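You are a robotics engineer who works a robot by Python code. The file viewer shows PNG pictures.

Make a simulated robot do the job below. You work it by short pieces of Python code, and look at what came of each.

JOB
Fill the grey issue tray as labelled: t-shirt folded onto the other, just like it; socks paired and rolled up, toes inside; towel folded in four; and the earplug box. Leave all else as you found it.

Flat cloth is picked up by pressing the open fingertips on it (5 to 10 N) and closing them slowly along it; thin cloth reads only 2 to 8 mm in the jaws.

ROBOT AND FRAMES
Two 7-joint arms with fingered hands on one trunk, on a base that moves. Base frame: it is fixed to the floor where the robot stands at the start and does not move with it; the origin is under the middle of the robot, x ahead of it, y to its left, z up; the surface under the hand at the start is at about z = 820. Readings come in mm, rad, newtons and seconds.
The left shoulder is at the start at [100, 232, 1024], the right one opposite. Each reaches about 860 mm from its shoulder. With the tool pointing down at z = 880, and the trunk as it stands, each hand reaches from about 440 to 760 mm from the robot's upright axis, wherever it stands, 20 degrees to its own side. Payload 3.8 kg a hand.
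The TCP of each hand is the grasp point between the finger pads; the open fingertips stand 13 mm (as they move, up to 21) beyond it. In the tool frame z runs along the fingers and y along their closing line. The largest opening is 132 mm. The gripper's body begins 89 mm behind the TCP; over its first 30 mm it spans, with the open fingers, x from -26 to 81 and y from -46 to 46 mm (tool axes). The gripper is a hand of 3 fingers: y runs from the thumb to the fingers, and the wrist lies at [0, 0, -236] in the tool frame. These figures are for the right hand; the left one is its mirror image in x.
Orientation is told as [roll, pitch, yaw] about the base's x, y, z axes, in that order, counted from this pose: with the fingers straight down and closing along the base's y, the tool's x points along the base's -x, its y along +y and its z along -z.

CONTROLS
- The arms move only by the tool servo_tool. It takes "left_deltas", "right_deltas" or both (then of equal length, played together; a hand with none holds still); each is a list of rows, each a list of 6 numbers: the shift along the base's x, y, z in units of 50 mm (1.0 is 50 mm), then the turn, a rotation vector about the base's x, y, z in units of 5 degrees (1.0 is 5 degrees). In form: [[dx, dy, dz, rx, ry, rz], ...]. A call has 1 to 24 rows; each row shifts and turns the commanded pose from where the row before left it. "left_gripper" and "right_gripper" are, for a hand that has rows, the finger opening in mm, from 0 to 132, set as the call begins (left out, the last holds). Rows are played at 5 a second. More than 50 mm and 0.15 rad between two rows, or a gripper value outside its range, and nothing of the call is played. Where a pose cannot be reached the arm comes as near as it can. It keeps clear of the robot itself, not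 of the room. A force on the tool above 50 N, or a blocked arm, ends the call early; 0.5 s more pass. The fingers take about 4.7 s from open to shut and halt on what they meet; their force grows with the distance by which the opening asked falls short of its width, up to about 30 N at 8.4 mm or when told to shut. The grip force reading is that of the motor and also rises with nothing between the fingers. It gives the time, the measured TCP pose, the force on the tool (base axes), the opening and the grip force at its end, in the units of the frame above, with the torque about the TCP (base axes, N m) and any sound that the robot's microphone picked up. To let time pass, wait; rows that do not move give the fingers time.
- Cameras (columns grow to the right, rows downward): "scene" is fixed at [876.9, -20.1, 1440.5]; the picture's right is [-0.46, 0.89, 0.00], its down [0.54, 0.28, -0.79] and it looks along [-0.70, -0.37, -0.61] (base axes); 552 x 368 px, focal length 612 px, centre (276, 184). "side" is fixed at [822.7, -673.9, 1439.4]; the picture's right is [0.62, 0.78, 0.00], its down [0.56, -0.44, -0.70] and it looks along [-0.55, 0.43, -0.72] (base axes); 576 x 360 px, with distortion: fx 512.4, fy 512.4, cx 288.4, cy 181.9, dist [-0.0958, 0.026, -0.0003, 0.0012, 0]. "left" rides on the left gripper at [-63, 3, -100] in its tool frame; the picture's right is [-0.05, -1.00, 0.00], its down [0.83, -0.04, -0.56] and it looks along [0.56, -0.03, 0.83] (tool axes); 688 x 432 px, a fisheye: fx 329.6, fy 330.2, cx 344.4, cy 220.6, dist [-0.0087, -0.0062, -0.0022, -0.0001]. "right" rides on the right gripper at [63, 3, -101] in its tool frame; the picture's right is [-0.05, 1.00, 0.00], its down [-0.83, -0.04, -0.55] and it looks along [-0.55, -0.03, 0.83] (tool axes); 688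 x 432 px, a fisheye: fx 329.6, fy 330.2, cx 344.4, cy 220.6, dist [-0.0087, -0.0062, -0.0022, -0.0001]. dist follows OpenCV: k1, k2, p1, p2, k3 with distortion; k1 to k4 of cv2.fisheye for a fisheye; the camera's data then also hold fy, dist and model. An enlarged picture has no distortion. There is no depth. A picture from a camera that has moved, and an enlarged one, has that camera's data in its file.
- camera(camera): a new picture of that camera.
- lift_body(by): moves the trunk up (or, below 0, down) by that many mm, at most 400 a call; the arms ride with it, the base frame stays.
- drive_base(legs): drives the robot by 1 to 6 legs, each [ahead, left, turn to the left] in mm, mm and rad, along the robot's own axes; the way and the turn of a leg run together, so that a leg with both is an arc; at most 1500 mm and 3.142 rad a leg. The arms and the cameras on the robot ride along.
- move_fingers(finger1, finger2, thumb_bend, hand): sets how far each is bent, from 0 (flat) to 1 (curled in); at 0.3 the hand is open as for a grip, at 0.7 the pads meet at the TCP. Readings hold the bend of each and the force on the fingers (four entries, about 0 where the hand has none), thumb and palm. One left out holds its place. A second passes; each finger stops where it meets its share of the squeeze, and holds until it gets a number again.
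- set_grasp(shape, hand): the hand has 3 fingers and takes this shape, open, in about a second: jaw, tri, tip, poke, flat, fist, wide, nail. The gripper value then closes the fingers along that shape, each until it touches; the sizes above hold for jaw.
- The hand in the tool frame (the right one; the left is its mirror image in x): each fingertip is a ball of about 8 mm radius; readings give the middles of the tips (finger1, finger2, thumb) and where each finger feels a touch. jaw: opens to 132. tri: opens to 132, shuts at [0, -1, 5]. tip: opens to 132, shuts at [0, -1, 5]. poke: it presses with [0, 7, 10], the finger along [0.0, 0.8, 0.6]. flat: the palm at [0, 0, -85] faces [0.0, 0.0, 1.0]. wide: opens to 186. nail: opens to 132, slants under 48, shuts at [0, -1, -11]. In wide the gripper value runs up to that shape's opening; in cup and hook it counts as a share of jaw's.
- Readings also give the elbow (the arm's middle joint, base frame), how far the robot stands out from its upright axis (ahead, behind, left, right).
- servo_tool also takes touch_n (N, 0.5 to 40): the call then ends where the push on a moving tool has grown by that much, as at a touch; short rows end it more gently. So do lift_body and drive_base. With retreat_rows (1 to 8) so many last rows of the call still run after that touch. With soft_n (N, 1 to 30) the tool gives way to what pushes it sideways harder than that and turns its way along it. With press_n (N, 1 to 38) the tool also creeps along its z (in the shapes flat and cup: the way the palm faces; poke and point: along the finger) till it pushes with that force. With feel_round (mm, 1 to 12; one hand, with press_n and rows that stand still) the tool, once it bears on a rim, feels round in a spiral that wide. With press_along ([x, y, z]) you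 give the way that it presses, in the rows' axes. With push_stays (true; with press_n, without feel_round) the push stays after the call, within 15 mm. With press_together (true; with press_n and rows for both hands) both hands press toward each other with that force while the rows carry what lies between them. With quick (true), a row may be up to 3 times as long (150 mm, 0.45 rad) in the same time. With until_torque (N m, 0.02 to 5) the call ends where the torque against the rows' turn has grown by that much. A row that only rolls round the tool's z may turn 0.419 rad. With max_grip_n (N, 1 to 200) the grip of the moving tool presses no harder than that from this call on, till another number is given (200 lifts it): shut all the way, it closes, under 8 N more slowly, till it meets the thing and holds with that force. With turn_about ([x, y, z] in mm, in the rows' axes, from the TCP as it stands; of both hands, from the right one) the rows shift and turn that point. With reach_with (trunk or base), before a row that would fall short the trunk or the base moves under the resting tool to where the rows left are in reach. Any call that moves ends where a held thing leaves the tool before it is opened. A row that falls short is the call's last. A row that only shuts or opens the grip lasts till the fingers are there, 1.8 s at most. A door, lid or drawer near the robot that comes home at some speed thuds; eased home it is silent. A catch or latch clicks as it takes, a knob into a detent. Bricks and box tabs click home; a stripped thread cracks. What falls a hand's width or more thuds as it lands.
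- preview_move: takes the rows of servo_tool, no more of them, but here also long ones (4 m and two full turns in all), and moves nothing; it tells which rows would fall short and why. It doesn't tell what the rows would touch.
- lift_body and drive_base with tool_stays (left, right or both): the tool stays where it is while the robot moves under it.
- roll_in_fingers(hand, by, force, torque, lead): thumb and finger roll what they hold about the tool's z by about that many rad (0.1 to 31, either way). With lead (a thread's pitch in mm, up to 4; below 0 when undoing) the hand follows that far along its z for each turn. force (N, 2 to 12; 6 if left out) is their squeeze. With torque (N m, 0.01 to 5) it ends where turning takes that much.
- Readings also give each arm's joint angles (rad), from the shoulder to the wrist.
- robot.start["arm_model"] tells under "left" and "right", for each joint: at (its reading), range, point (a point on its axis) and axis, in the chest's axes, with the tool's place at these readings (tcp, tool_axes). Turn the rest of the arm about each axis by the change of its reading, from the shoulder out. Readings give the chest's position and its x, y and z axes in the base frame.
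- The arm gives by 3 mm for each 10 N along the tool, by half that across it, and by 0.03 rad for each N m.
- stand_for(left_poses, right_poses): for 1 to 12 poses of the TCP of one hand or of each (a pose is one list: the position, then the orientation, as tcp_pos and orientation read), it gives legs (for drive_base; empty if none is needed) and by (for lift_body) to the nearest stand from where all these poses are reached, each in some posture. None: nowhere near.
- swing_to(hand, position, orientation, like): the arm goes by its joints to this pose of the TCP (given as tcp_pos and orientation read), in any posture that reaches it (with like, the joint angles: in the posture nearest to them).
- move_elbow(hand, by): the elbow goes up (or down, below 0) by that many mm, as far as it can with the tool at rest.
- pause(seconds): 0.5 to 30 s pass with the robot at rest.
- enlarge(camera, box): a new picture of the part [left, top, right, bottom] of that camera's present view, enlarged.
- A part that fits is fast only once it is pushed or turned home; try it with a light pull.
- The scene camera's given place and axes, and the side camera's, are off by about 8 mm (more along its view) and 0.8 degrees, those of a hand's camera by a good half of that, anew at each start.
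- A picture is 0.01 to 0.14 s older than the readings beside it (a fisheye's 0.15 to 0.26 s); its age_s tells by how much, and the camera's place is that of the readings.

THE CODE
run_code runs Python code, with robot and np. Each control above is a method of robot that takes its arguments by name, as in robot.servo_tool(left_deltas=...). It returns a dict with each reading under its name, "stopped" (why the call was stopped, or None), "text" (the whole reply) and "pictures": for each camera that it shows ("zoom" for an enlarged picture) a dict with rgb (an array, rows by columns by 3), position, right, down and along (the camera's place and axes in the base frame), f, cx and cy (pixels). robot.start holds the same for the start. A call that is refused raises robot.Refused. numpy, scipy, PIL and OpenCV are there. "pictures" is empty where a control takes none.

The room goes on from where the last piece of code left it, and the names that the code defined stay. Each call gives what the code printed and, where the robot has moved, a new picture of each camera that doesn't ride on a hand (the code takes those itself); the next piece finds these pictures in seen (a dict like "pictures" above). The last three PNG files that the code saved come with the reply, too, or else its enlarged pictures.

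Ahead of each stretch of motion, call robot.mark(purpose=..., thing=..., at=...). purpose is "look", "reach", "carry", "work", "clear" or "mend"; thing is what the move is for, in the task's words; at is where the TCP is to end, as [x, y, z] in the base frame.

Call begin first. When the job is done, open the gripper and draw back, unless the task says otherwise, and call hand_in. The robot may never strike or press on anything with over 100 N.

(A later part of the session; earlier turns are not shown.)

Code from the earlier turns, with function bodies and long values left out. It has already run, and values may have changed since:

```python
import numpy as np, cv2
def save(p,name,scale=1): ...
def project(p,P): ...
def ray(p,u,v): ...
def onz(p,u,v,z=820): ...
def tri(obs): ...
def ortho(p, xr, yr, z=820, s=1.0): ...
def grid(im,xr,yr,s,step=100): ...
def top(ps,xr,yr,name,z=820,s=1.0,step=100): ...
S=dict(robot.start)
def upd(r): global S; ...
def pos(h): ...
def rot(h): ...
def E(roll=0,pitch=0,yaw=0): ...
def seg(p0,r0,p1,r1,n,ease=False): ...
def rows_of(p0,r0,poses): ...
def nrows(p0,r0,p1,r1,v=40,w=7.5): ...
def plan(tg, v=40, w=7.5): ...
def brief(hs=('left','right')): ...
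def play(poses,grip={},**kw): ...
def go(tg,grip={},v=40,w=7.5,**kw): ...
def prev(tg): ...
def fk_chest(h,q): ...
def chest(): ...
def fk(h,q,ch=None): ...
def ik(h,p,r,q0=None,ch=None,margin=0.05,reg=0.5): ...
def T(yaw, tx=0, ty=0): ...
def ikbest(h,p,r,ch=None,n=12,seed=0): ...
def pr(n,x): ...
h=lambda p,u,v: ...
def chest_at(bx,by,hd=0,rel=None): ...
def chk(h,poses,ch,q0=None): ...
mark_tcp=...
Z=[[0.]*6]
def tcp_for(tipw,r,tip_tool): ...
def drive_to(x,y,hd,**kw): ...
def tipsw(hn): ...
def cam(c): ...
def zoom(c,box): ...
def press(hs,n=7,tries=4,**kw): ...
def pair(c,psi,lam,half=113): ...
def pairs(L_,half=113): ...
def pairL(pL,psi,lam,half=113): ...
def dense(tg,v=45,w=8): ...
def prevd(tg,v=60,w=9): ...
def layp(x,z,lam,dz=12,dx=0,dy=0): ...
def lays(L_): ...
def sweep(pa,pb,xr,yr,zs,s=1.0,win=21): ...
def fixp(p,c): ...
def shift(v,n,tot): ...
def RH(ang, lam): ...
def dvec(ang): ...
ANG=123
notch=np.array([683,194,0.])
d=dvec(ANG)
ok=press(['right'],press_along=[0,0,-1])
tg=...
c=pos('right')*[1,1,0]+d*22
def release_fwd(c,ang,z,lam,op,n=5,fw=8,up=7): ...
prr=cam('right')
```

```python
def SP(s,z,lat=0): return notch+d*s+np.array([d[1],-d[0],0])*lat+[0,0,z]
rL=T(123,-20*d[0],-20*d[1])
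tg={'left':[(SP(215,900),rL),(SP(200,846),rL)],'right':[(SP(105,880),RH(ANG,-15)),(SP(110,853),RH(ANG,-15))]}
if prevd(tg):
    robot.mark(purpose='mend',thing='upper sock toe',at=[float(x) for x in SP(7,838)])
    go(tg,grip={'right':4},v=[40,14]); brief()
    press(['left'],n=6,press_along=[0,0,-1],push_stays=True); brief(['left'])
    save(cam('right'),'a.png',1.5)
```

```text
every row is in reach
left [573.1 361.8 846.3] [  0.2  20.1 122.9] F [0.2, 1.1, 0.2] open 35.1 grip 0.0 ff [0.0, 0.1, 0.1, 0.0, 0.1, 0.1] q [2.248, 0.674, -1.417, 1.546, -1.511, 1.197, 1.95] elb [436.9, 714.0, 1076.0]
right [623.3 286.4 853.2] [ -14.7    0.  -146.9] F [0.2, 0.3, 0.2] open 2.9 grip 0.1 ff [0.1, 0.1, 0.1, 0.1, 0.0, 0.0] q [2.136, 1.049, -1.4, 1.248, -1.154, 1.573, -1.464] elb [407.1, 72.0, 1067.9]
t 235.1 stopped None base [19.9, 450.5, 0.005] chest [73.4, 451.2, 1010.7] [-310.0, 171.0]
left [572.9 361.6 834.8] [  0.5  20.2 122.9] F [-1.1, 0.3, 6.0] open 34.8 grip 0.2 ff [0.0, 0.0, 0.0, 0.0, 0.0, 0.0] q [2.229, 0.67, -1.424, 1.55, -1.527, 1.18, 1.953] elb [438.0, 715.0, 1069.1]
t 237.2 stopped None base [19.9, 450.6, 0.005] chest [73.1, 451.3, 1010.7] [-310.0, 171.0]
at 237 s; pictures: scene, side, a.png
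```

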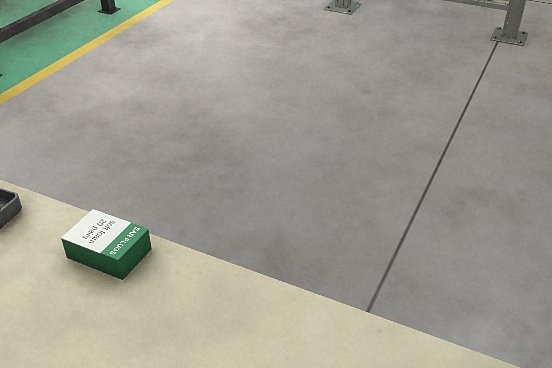

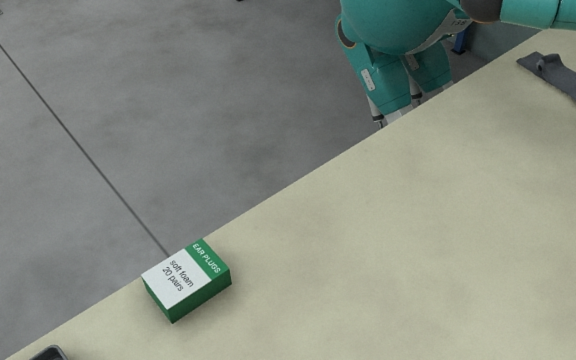

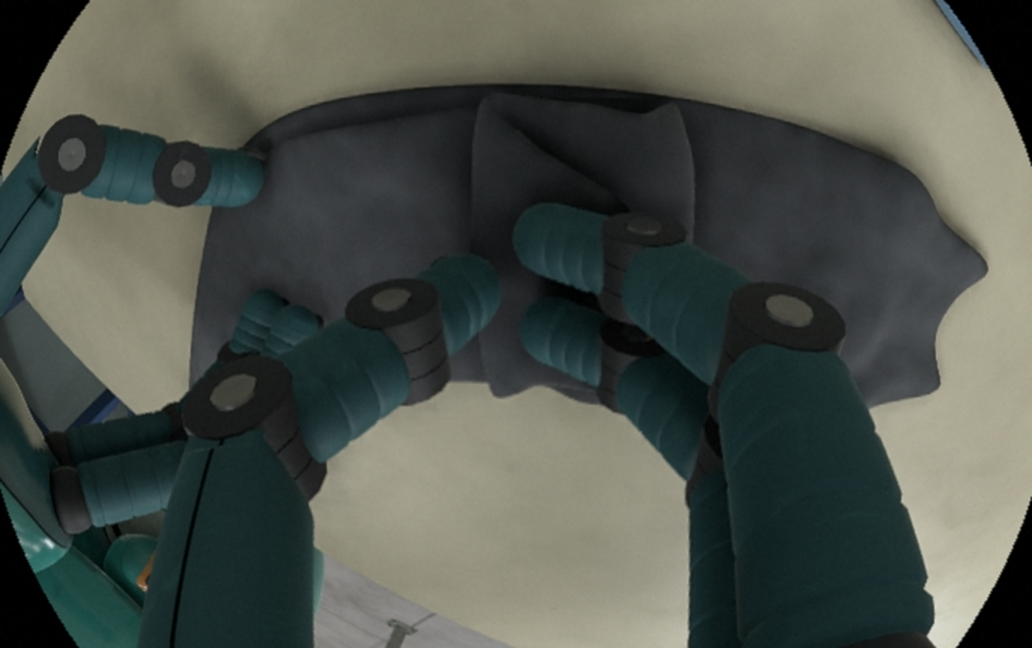

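```python
go({'right':[(SP(114,843),RH(ANG,-15))]},v=6)
press(['right'],n=2.5,press_along=[0,0,-1],tries=2); brief()
upd(robot.servo_tool(right_deltas=shift(-d*102,12,12),press_n=2.5,press_along=[0,0,-1])); brief()
p=pos('right')
go({'right':[(p+[0,0,22],None),(SP(18,885),RH(ANG,0))]},v=12,grip={'right':24}); brief(['right'])
prr=cam('right'); mark_tcp(prr,'right',(540,800),(100,360),'a.png',z=826); save(prr,'b.png',2)
```

```text
left [572.9 361.6 834.9] [  0.5  20.2 122.9] F [-0.7, 0.6, 5.8] open 34.7 grip 0.0 ff [0.0, 0.1, 0.1, 0.1, 0.0, 0.0] q [2.227, 0.67, -1.424, 1.548, -1.527, 1.18, 1.953] elb [438.0, 715.0, 1069.1]
right [620.7 289.4 843.9] [ -15.1    0.  -146.9] F [0.7, 0.0, 2.5] open 3.2 grip 0.2 ff [0.0, 0.1, 0.0, 0.0, 0.0, 0.0] q [2.133, 1.051, -1.426, 1.262, -1.138, 1.539, -1.464] elb [406.1, 71.1, 1067.1]
t 239.0 stopped None base [19.9, 450.6, 0.005] chest [73.0, 451.6, 1011.3] [-310.0, 171.0]
left [573.1 361.7 835. ] [  0.5  20.2 122.9] F [-0.3, 0.7, 6.1] open 34.7 grip 0.1 ff [0.1, 0.0, 0.1, 0.0, 0.0, 0.0] q [2.227, 0.67, -1.422, 1.548, -1.527, 1.18, 1.951] elb [438.0, 715.0, 1069.1]
right [675.3 204.2 838.8] [ -15.3    0.  -146.9] F [0.3, 0.3, 0.5] open 3.3 grip 0.2 ff [0.1, 0.1, 0.1, 0.0, 0.0, 0.0] q [2.103, 0.976, -1.422, 0.806, -1.169, 1.67, -1.826] elb [418.2, 90.0, 1054.0]
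t 241.8 stopped None base [19.9, 450.5, 0.005] chest [73.1, 451.6, 1011.3] [-310.0, 171.0]
right [673.4 209.1 885.4] [ 1.00e-01  0.00e+00 -1.47e+02] F [0.2, 0.1, 0.1] open 22.8 grip 0.1 ff [0.1, 0.1, 0.0, 0.0, 0.1, 0.1] q [2.238, 1.042, -1.482, 1.091, -1.344, 1.644, -1.6] elb [404.8, 80.0, 1093.1]
t 243.3 stopped None base [19.9, 450.6, 0.005] chest [73.1, 451.5, 1011.3] [-310.0, 171.0]
at 243 s; pictures: scene, side, a.png, b.png
```

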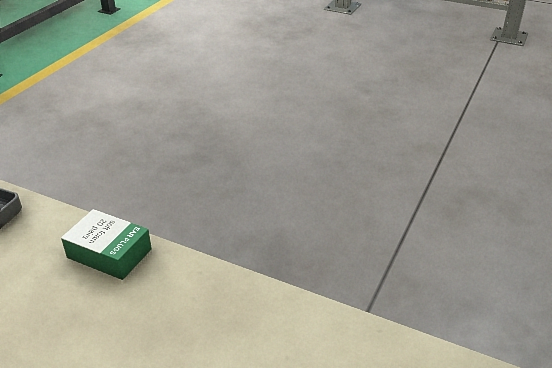

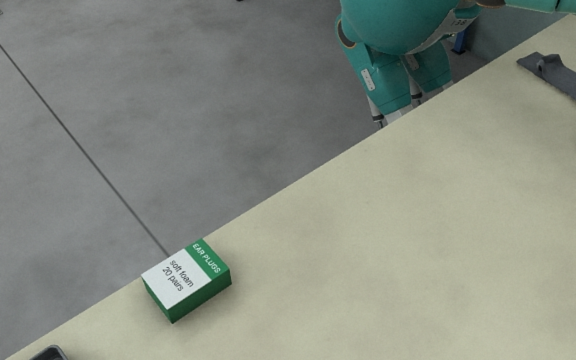

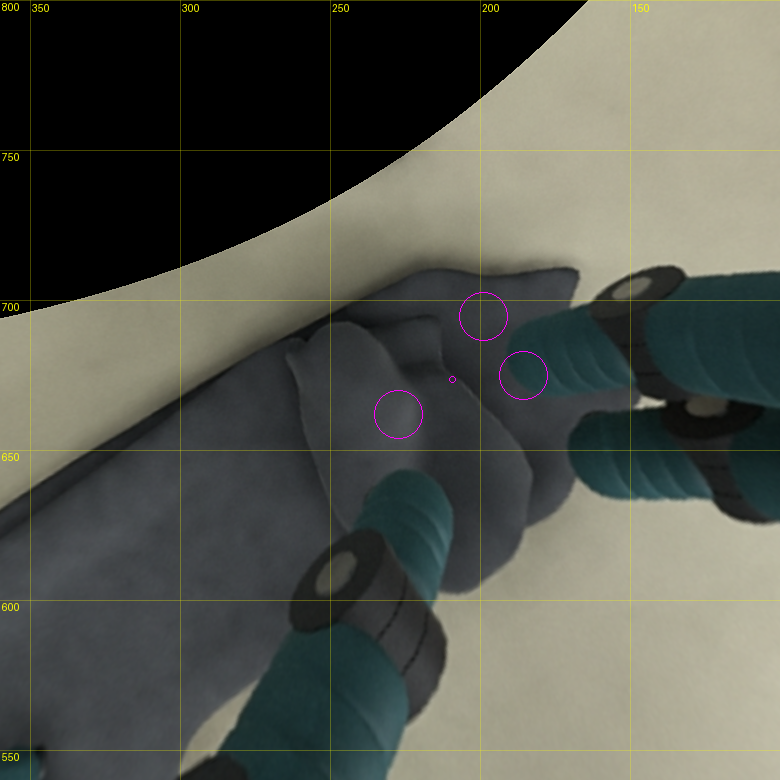

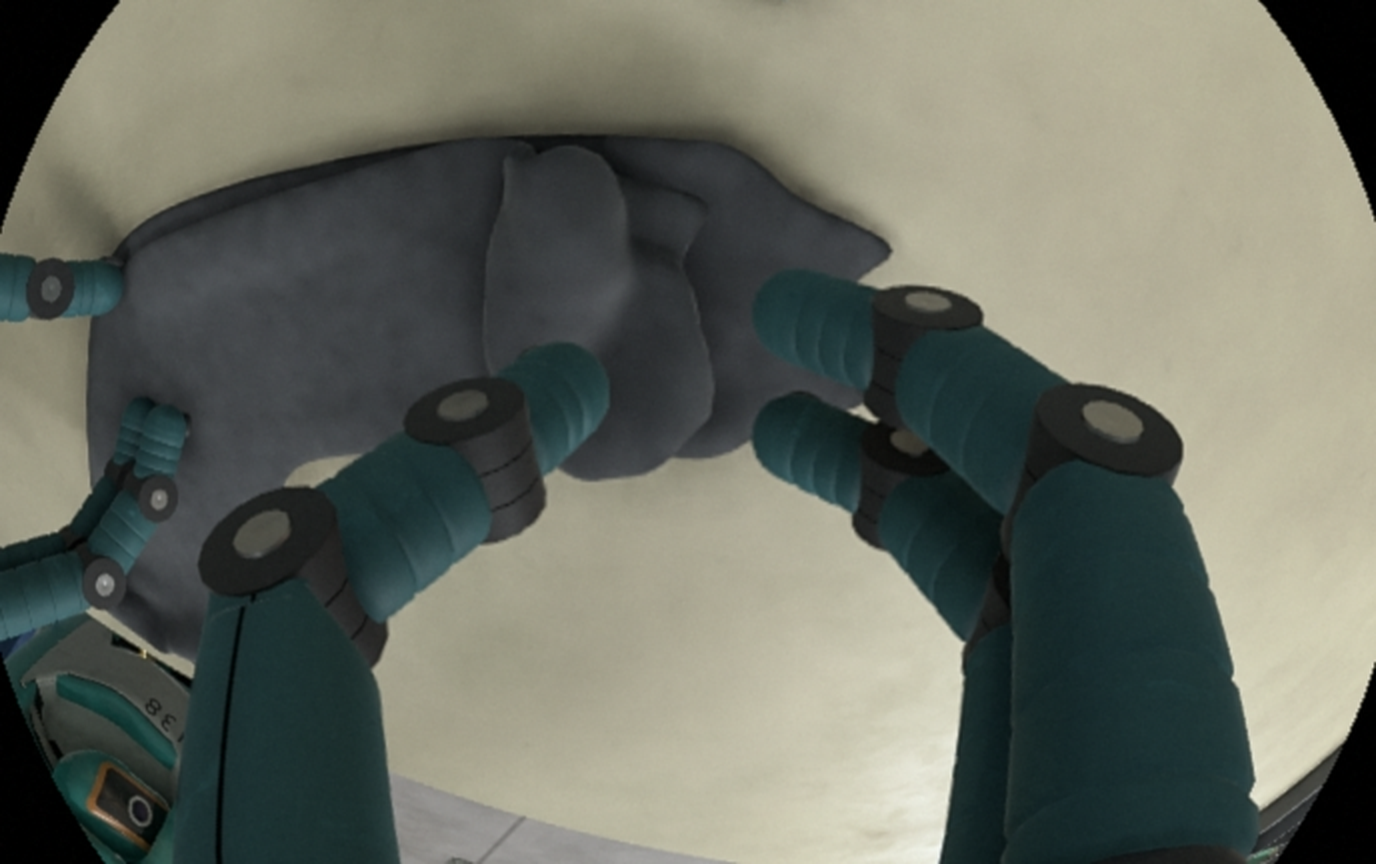

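```python
save(zoom('right',[220,50,460,250]),'a.png',1.5)
pl=cam('left'); save(pl,'b.png',1.5)
u,v,_=project(pl,SP(35,832)); print(u,v)
save(zoom('left',[int(u)-60,int(v)-45,int(u)+60,min(431,int(v)+45)]),'c.png',1.5)
```

```text
340.63984436821664 327.26389827047626
at 243 s; pictures: a.png, b.png, c.png
```

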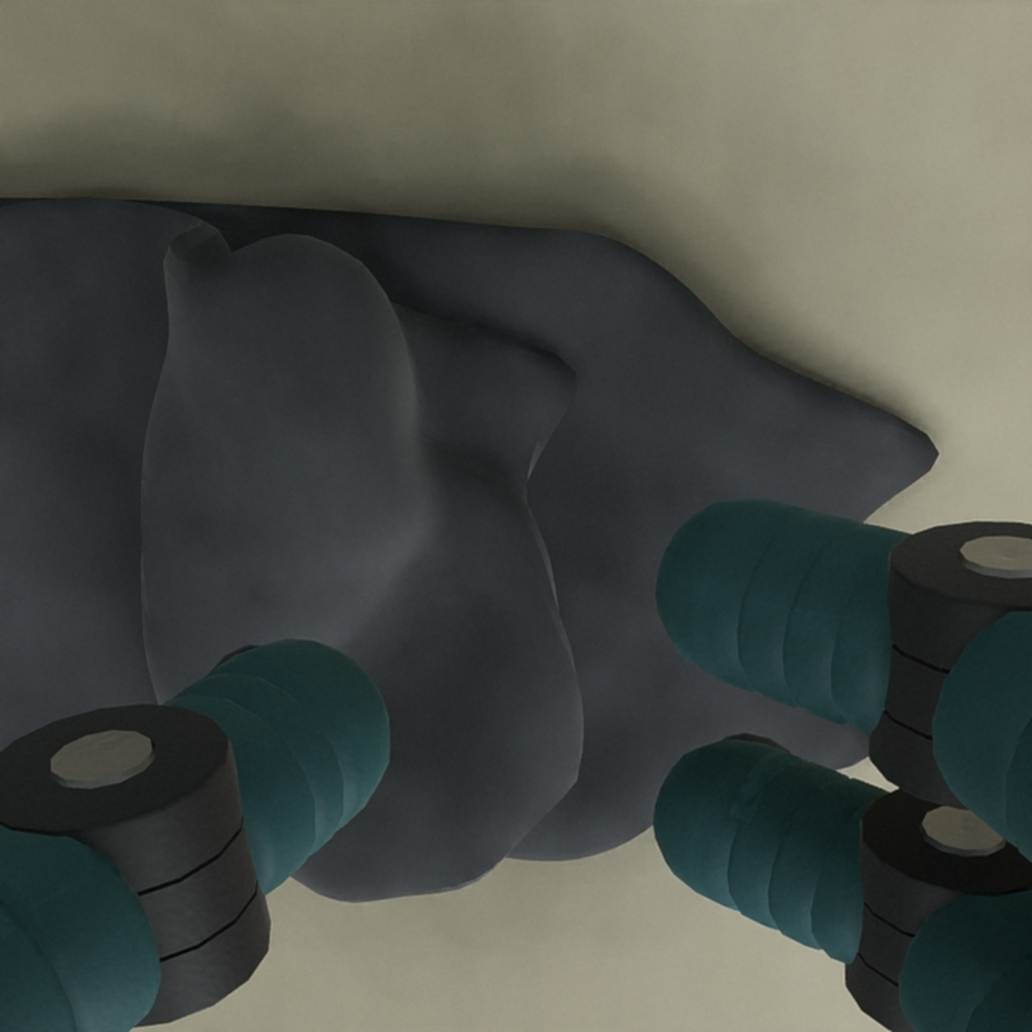

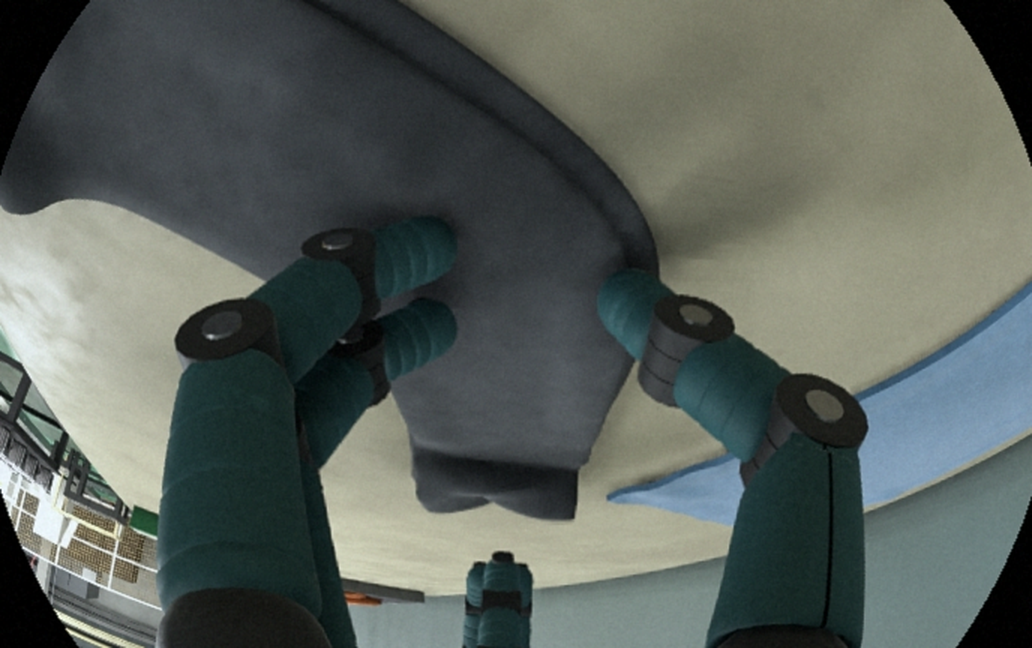

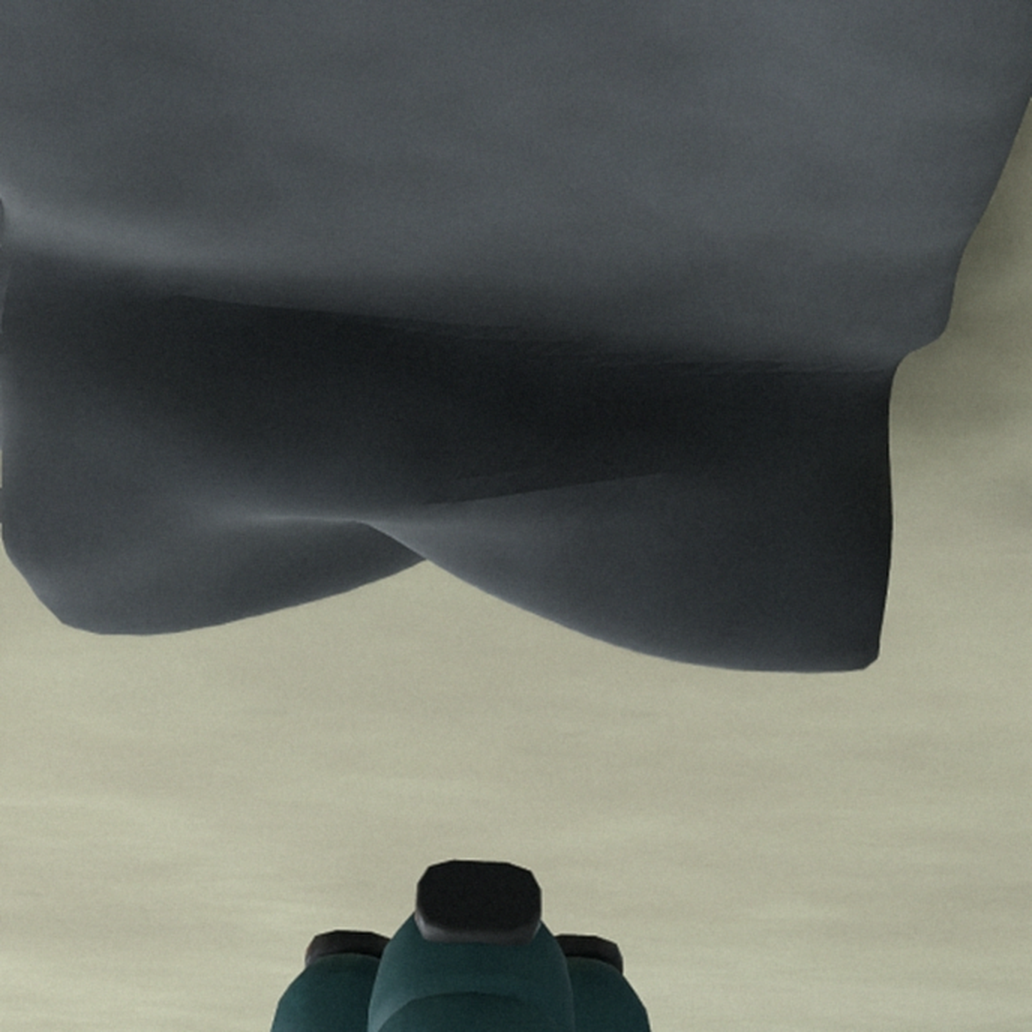

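```python
def RL(ang,lam):
    dd=dvec(ang); return T(ang,-lam*dd[0],-lam*dd[1])
pL=pos('left')
tg={'left':[(pL+[-5,8,50],None),([470,660,1020],T(100,10,0))],'right':[([680,192,884],T(180)),([680,177,880],RL(ANG,0))]}
if prevd(tg):
    robot.mark(purpose='reach',thing='lower sock toe',at=[680,177,880])
    go(tg,grip={'right':26},v=[20,40]); brief()
    prr=cam('right'); mark_tcp(prr,'right',(540,800),(80,340),'a.png',z=824); save(prr,'b.png',2)
```

```text
every row is in reach
left [ 469.3  661.1 1016.4] [-10.2   1.8 100. ] F [-0.1, 1.1, 0.2] open 35.2 grip 0.0 ff [0.1, 0.0, 0.0, 0.0, 0.1, 0.0] q [2.475, 1.445, -1.239, 2.009, -1.169, 1.778, 1.342] elb [304.1, 916.1, 1152.0]
right [680.5 177.6 880.3] [ 0.000e+00 -1.000e-01  1.228e+02] F [0.4, 0.3, 0.5] open 24.0 grip 0.0 ff [0.1, 0.1, 0.0, 0.0, 0.0, 0.1] q [2.272, 1.068, -1.599, 1.03, -1.278, 1.599, -0.127] elb [401.1, 74.0, 1099.8]
t 246.6 stopped None base [19.9, 450.6, 0.005] chest [73.4, 451.7, 1011.2] [-310.0, 171.0]
at 247 s; pictures: scene, side, a.png, b.png
```

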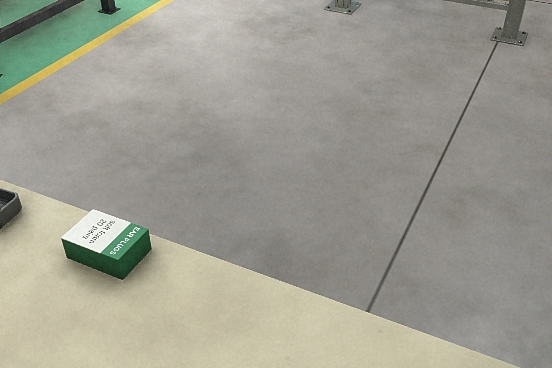

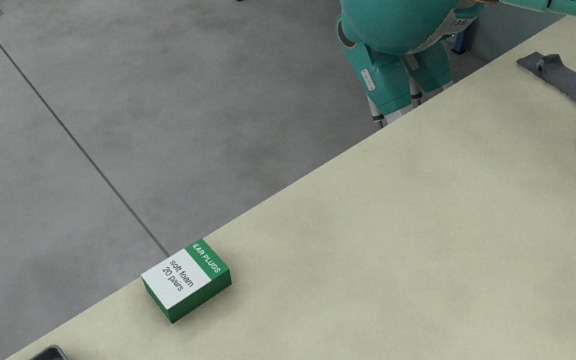

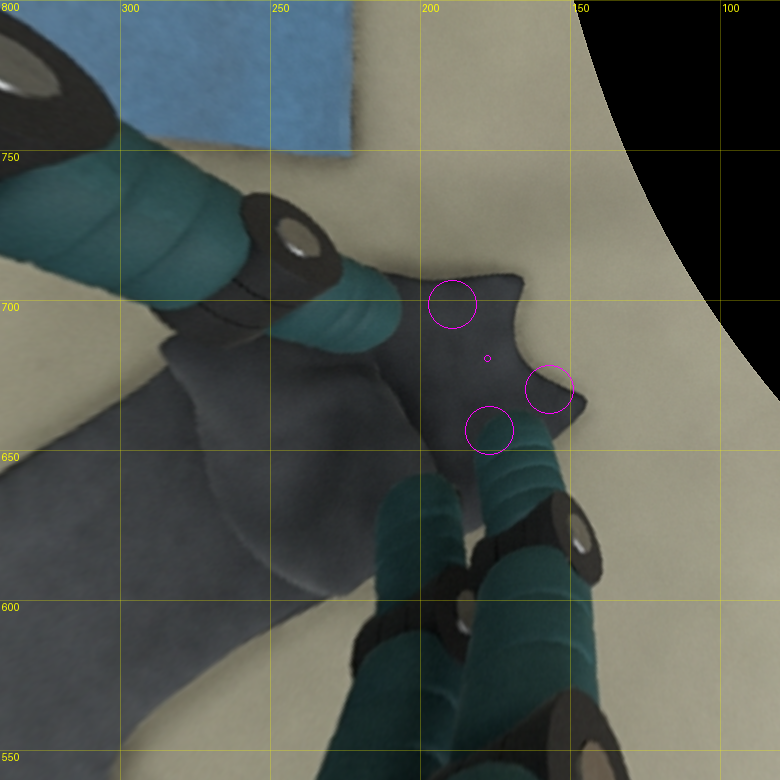

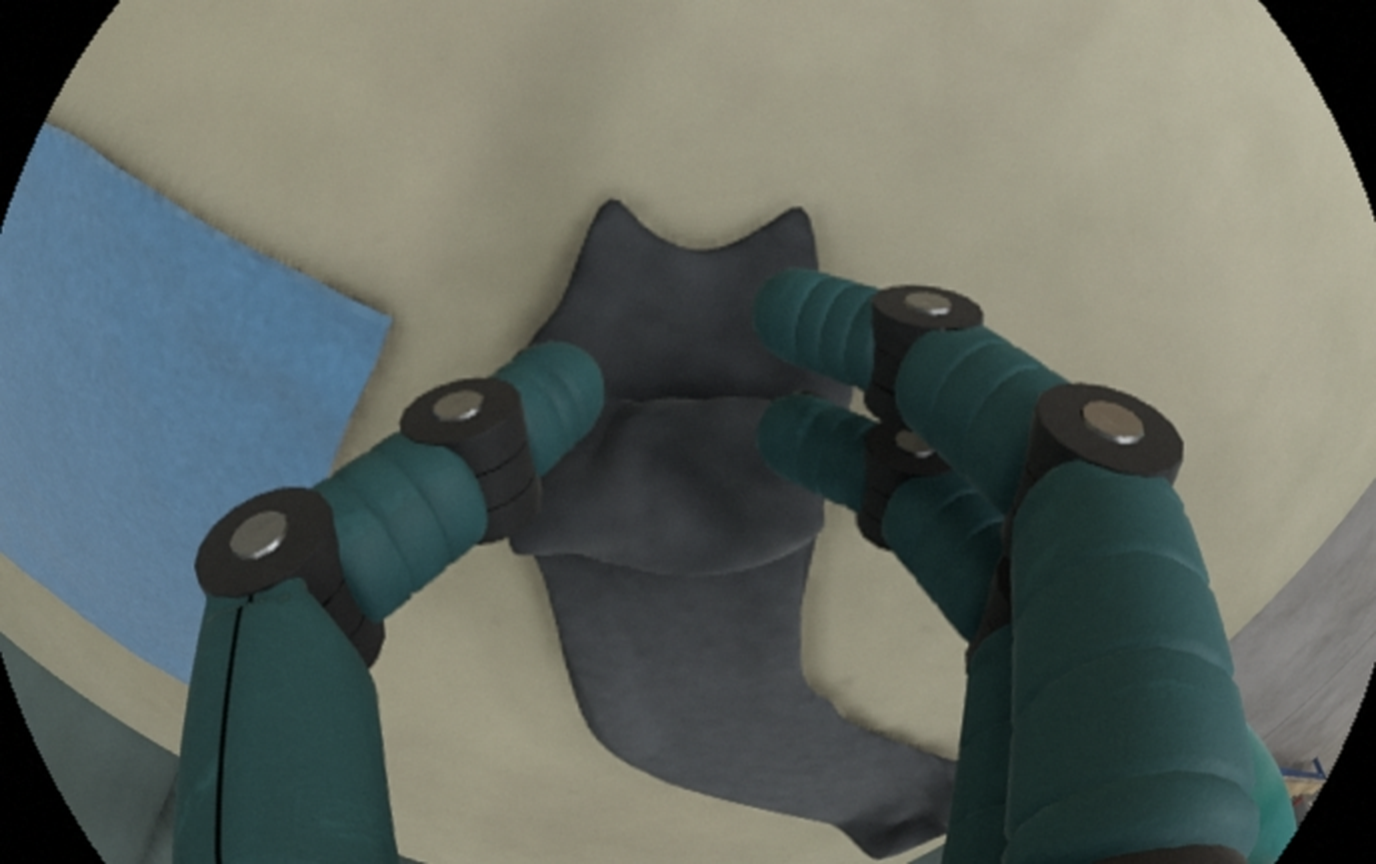

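```python
brief()
ps=cam('scene'); pr_=cam('right'); pl_=cam('left')
save(ps,'a.png',2); save(pr_,'b.png',1); save(pl_,'c.png',1)
```

```text
left [ 469.3  661.1 1016.4] [-10.2   1.8 100. ] F [-0.1, 1.1, 0.2] open 35.2 grip 0.0 ff [0.1, 0.0, 0.0, 0.0, 0.1, 0.0] q [2.475, 1.445, -1.239, 2.009, -1.169, 1.778, 1.342] elb [304.1, 916.1, 1152.0]
right [680.5 177.6 880.3] [ 0.000e+00 -1.000e-01  1.228e+02] F [0.4, 0.3, 0.5] open 24.0 grip 0.0 ff [0.1, 0.1, 0.0, 0.0, 0.0, 0.1] q [2.272, 1.068, -1.599, 1.03, -1.278, 1.599, -0.127] elb [401.1, 74.0, 1099.8]
t 246.6 stopped None base [19.9, 450.6, 0.005] chest [73.4, 451.7, 1011.2] [-310.0, 171.0]
at 247 s; pictures: a.png, b.png, c.png
```

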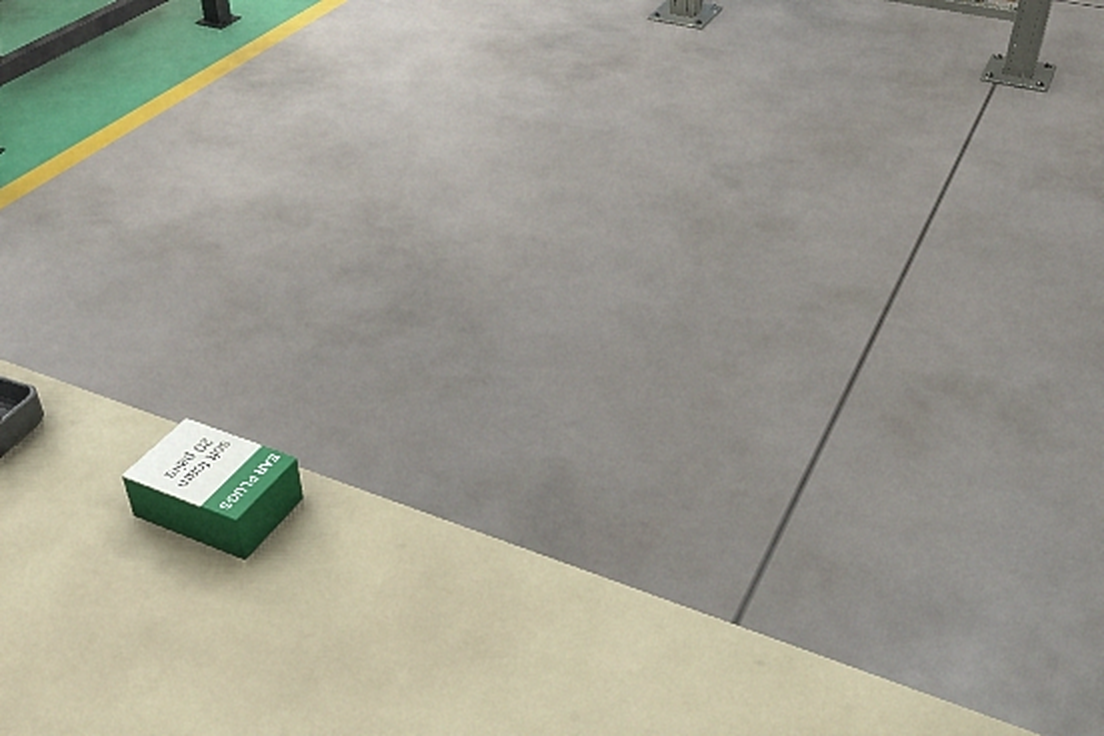

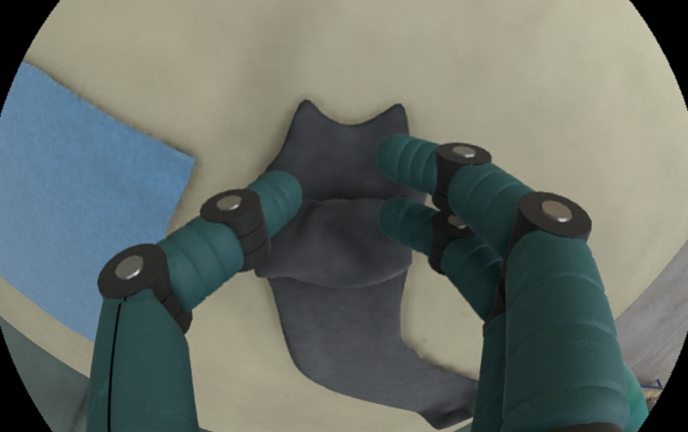

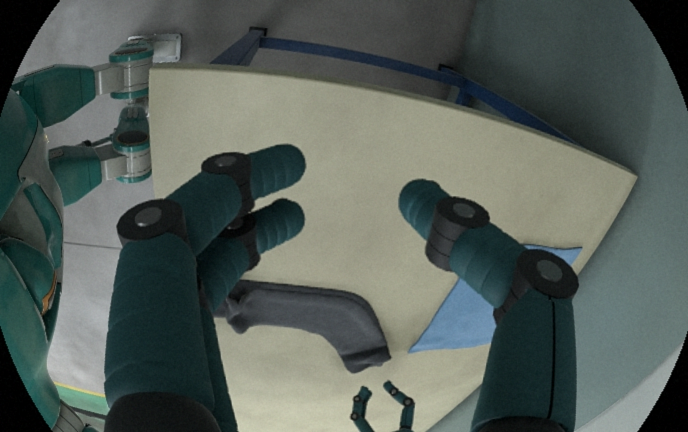

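```python
robot.mark(purpose='reach',thing='toes of the socks',at=[680,178,836])
p=pos('right').copy()
go({'right':[([p[0],p[1],843],None)]},v=20)
ok=press(['right'],press_along=[0,0,-1]); brief(['right'])
upd(robot.servo_tool(right_deltas=Z*7,right_gripper=0,press_n=7,press_along=[0,0,-1])); brief(['right'])
save(cam('right'),'b.png',1.5)
print(prevd({'right':[(SP(5,872),RL(123,12)),(SP(50,885),RL(123,35)),(SP(100,858),RL(123,52))]}))
```

```text
right [680.9 177.  834.9] [-1.00e-01 -1.00e-01  1.23e+02] F [-0.1, -0.8, 6.3] open 26.4 grip 0.1 ff [0.0, 0.1, 0.0, 0.1, 0.0, 0.1] q [2.196, 1.073, -1.6, 1.077, -1.299, 1.511, -0.11] elb [401.8, 68.2, 1080.1]
t 248.8 stopped None base [19.9, 450.5, 0.005] chest [73.1, 451.6, 1011.3] [-310.0, 171.0]
right [680.9 177.5 834.4] [ -0.2  -0.2 123. ] F [-0.4, 0.5, 7.4] open 0.0 grip 29.9 ff [0.1, 0.1, 0.0, 0.0, 0.0, 0.1] q [2.194, 1.073, -1.599, 1.077, -1.297, 1.51, -0.11] elb [402.1, 68.0, 1078.9]
t 252.2 stopped None base [19.9, 450.5, 0.005] chest [72.9, 451.8, 1011.3] [-310.0, 171.0]
every row is in reach
True
at 252 s; pictures: scene, side, b.png
```

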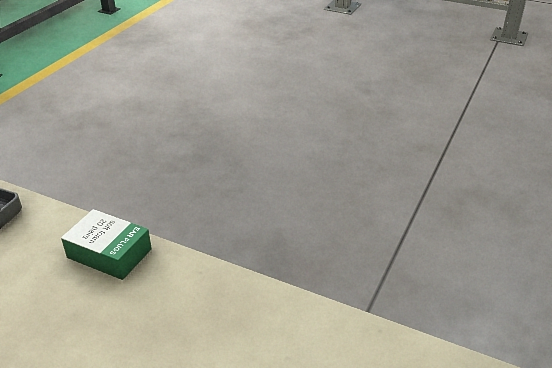

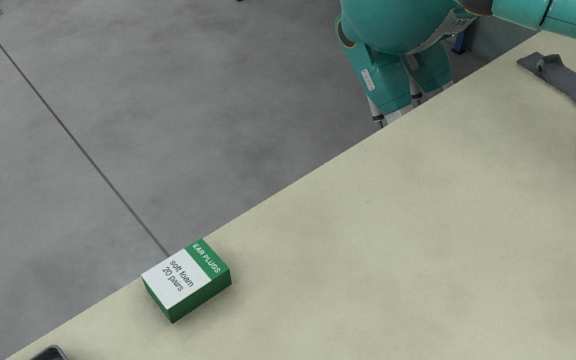

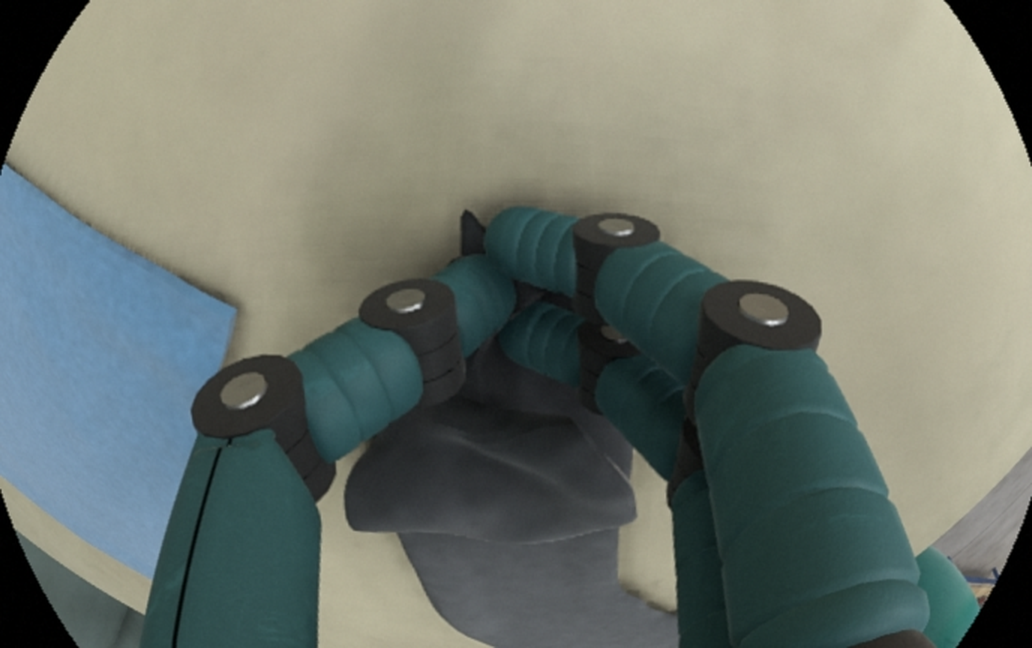

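```python
robot.mark(purpose='work',thing='roll up the socks from the toes',at=list(np.round(SP(100,858))))
go({'right':[(SP(0,868),RL(123,12)),(SP(45,888),RL(123,32))]},v=12,w=5); brief(['right'])
a=cam('right'); b=cam('left')
save(a,'a.png',1.5); save(zoom('left',[280,290,440,400]),'b.png',1)
```

```text
right [657.7 231.3 885.3] [  0.3  32.1 122.8] F [0.4, 0.3, 0.5] open 0.0 grip 29.8 ff [0.0, 0.1, 0.0, 0.0, 0.0, 0.0] q [2.412, 0.979, -1.751, 1.532, -1.7, 1.625, 0.449] elb [405.1, 106.9, 1131.1]
t 254.4 stopped None base [19.9, 450.6, 0.005] chest [73.5, 451.7, 1011.2] [-310.0, 171.0]
at 255 s; pictures: scene, side, a.png, b.png
```

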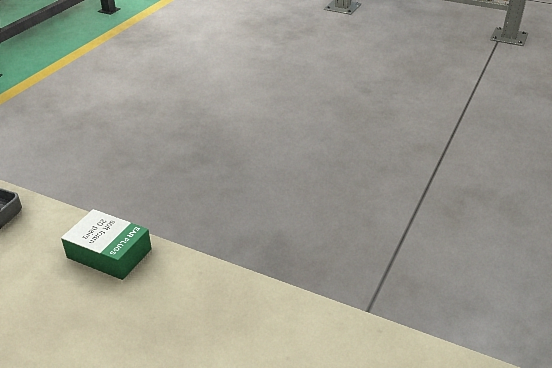

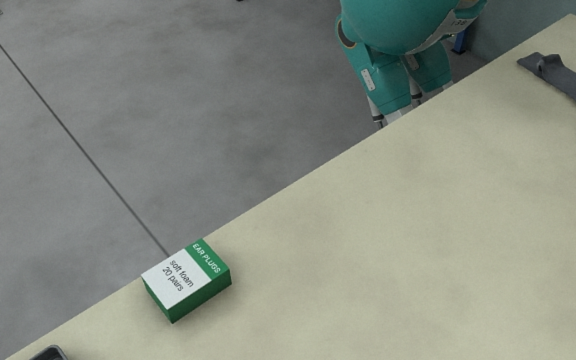

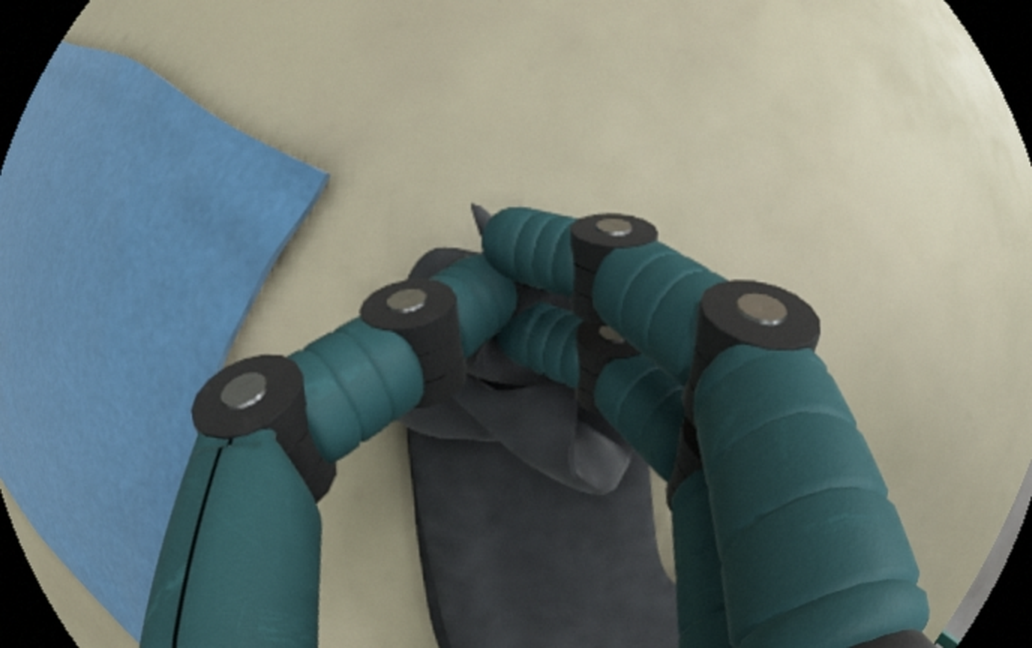

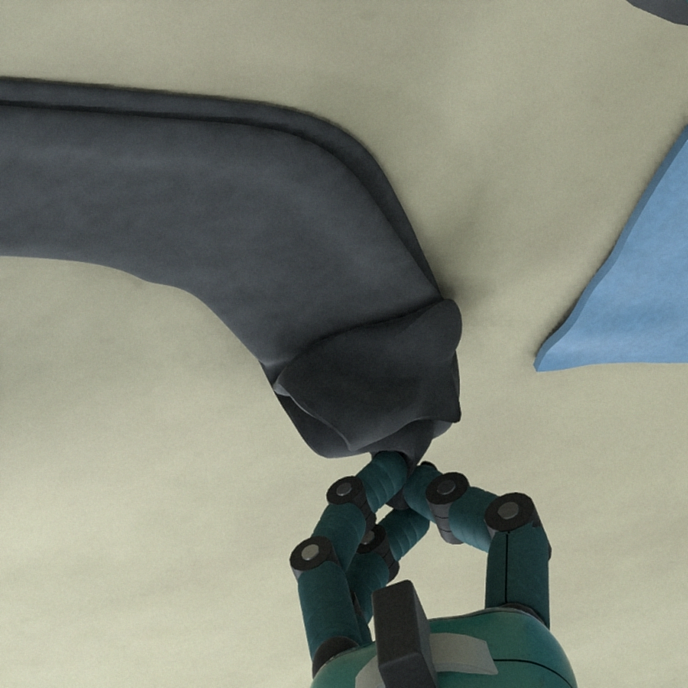

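```python
a=cam('right'); b=zoom('left',[260,270,460,420])
top([b],(480,760),(140,440),'a.png',z=835,s=3,step=50)
top([a],(480,760),(140,440),'b.png',z=835,s=3,step=50)
print([np.round(SP(s,0)) for s in (50,75,100,125,150)])
```

```text
[array([656., 236.,   0.]), array([642., 257.,   0.]), array([629., 278.,   0.]), array([615., 299.,   0.]), array([601., 320.,   0.])]
at 255 s; pictures: a.png, b.png
```

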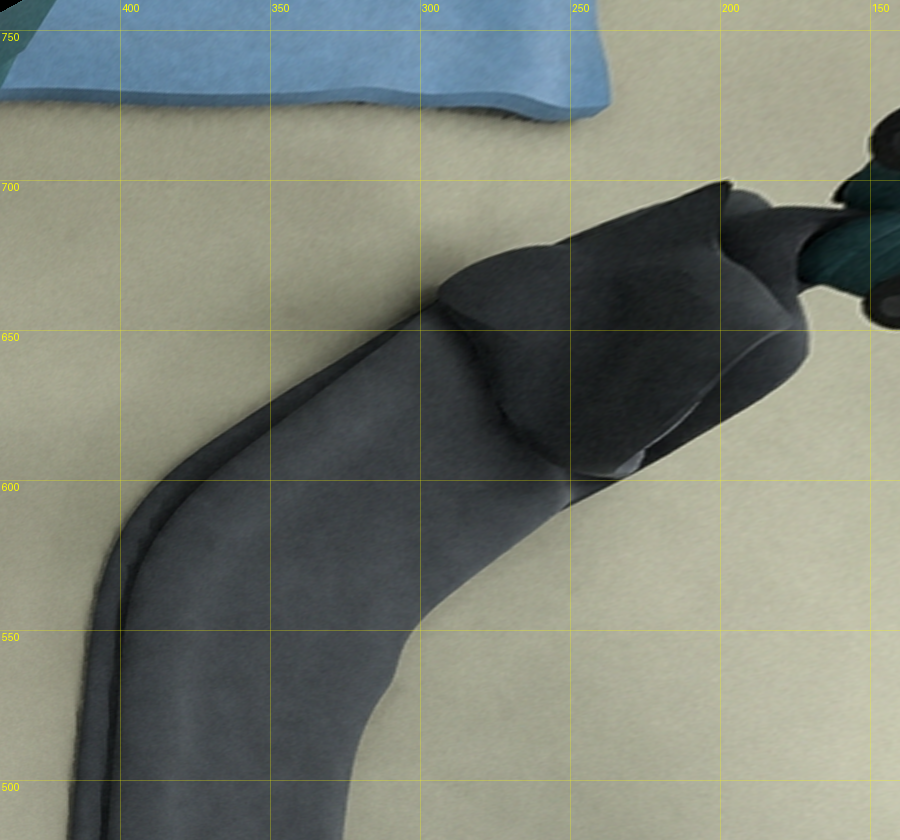

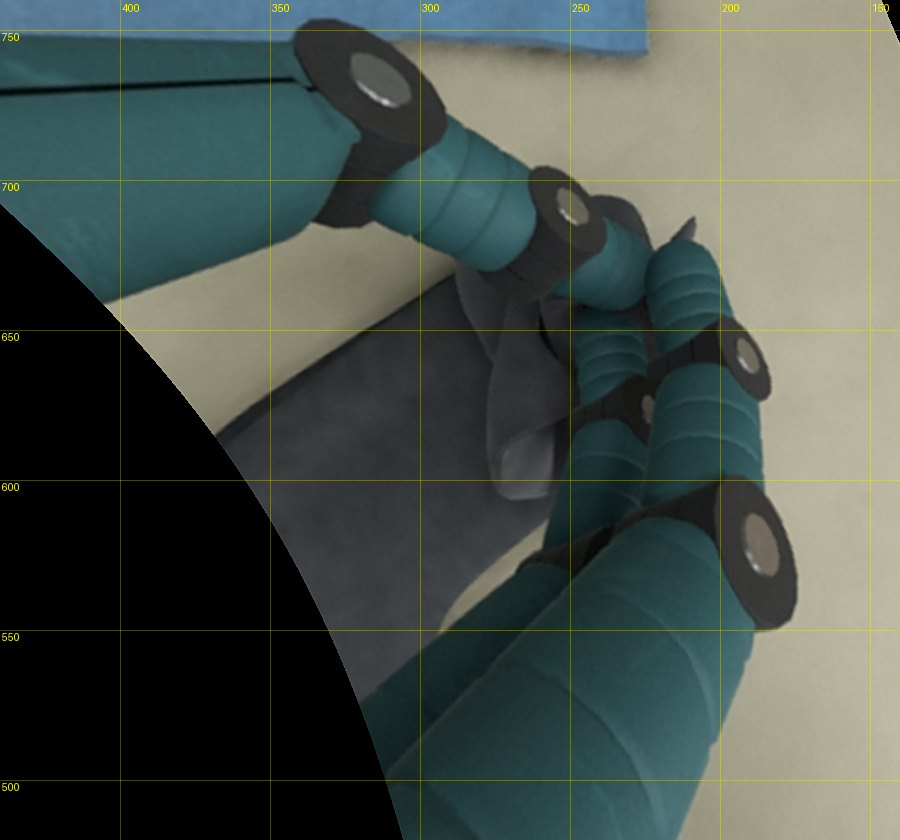

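```python
tg={'right':[(SP(82,885),RL(123,45)),(SP(118,864),RL(123,55))]}
if prevd(tg):
    go(tg,v=10,w=4); brief(['right'])
a=cam('right'); b=zoom('left',[270,280,430,400])
save(a,'a.png',1.5); save(b,'b.png',1)
```

```text
every row is in reach
right [619.4 292.9 863.2] [ -0.3  55.1 123. ] F [1.0, -0.1, 0.3] open 0.0 grip 30.6 ff [0.0, 0.0, 0.0, 0.0, 0.0, 0.0] q [2.484, 0.672, -1.957, 1.682, -1.834, 1.778, 0.869] elb [423.9, 203.9, 1135.2]
t 257.1 stopped None base [19.9, 450.6, 0.005] chest [73.8, 451.4, 1011.3] [-310.0, 171.0]
at 259 s; pictures: scene, side, a.png, b.png
```

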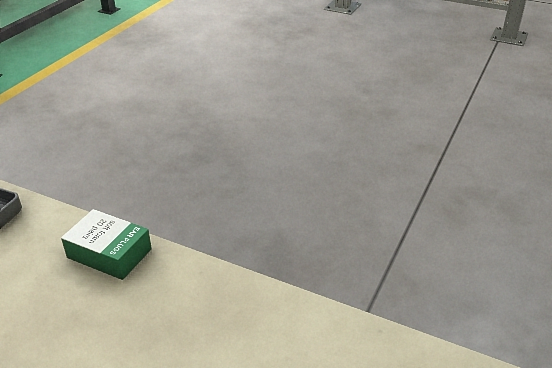

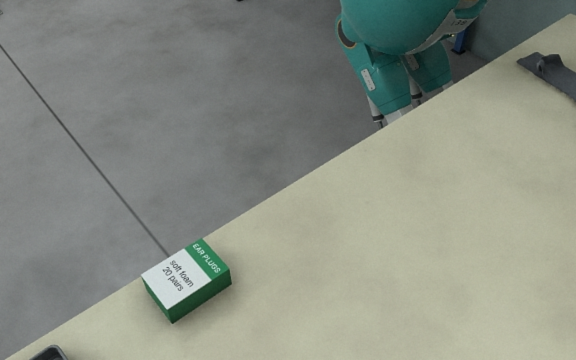

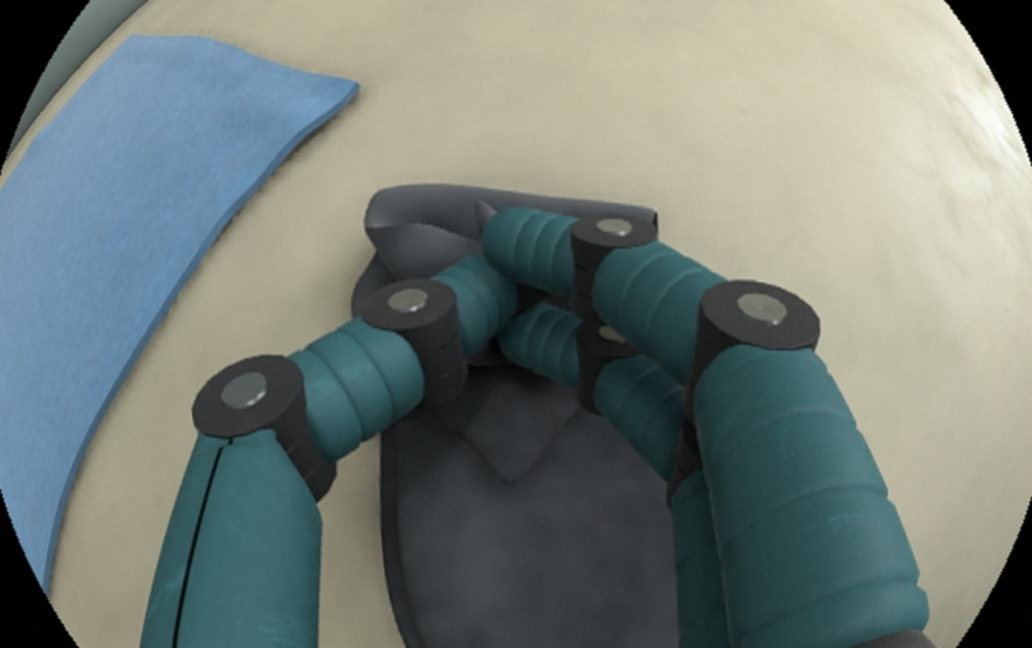

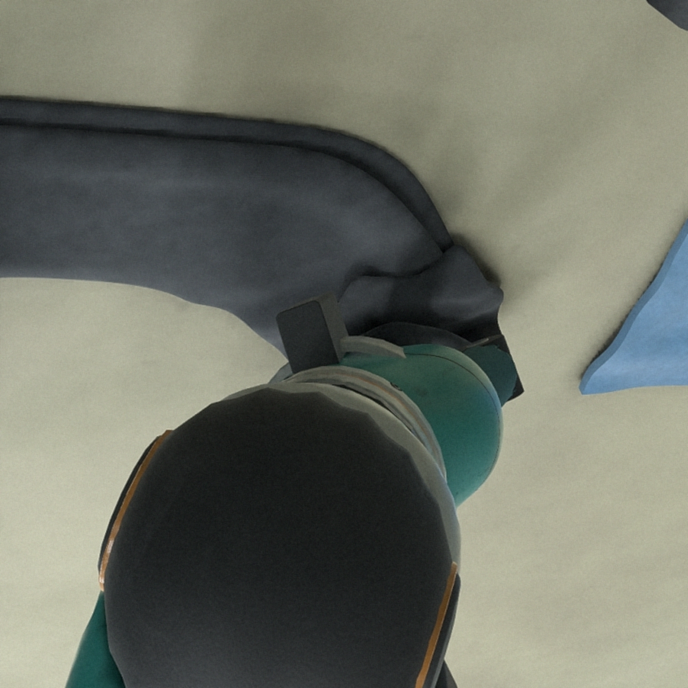

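```python
a=cam('right'); b=zoom('left',[260,270,460,420])
top([b],(480,760),(140,440),'a.png',z=835,s=3,step=50)
top([a],(480,760),(140,440),'b.png',z=835,s=3,step=50)
def sl(p): 
    v=np.array(p)[:2]-notch[:2]; return round(float(v@d[:2]),1), round(float(v@np.array([d[1],-d[0]])),1)
for px in [(513/1.5,482/1.5),(370/1.5,200/1.5),(655/1.5,212/1.5),(355/1.5,300/1.5)]:
    for z in (835,850):
        w=onz(a,px,z) if True else None
        print(px,z,np.round(w),sl(w))
```

```text
Traceback (most recent call last):
  File "code72", line 8, in <module>
    w=onz(a,px,z) if True else None
      ~~~^^^^^^^^
  File "code2", line 38, in onz
    o,d=ray(p,u,v); return o+d*(z-o[2])/d[2]
        ~~~^^^^^^^
  File "code2", line 22, in ray
    a=(u-p['cx'])/fx; b=(v-p['cy'])/fy
       ~^~~~~~~~
TypeError: unsupported operand type(s) for -: 'tuple' and 'float'
at 264 s; pictures: a.png, b.png
```

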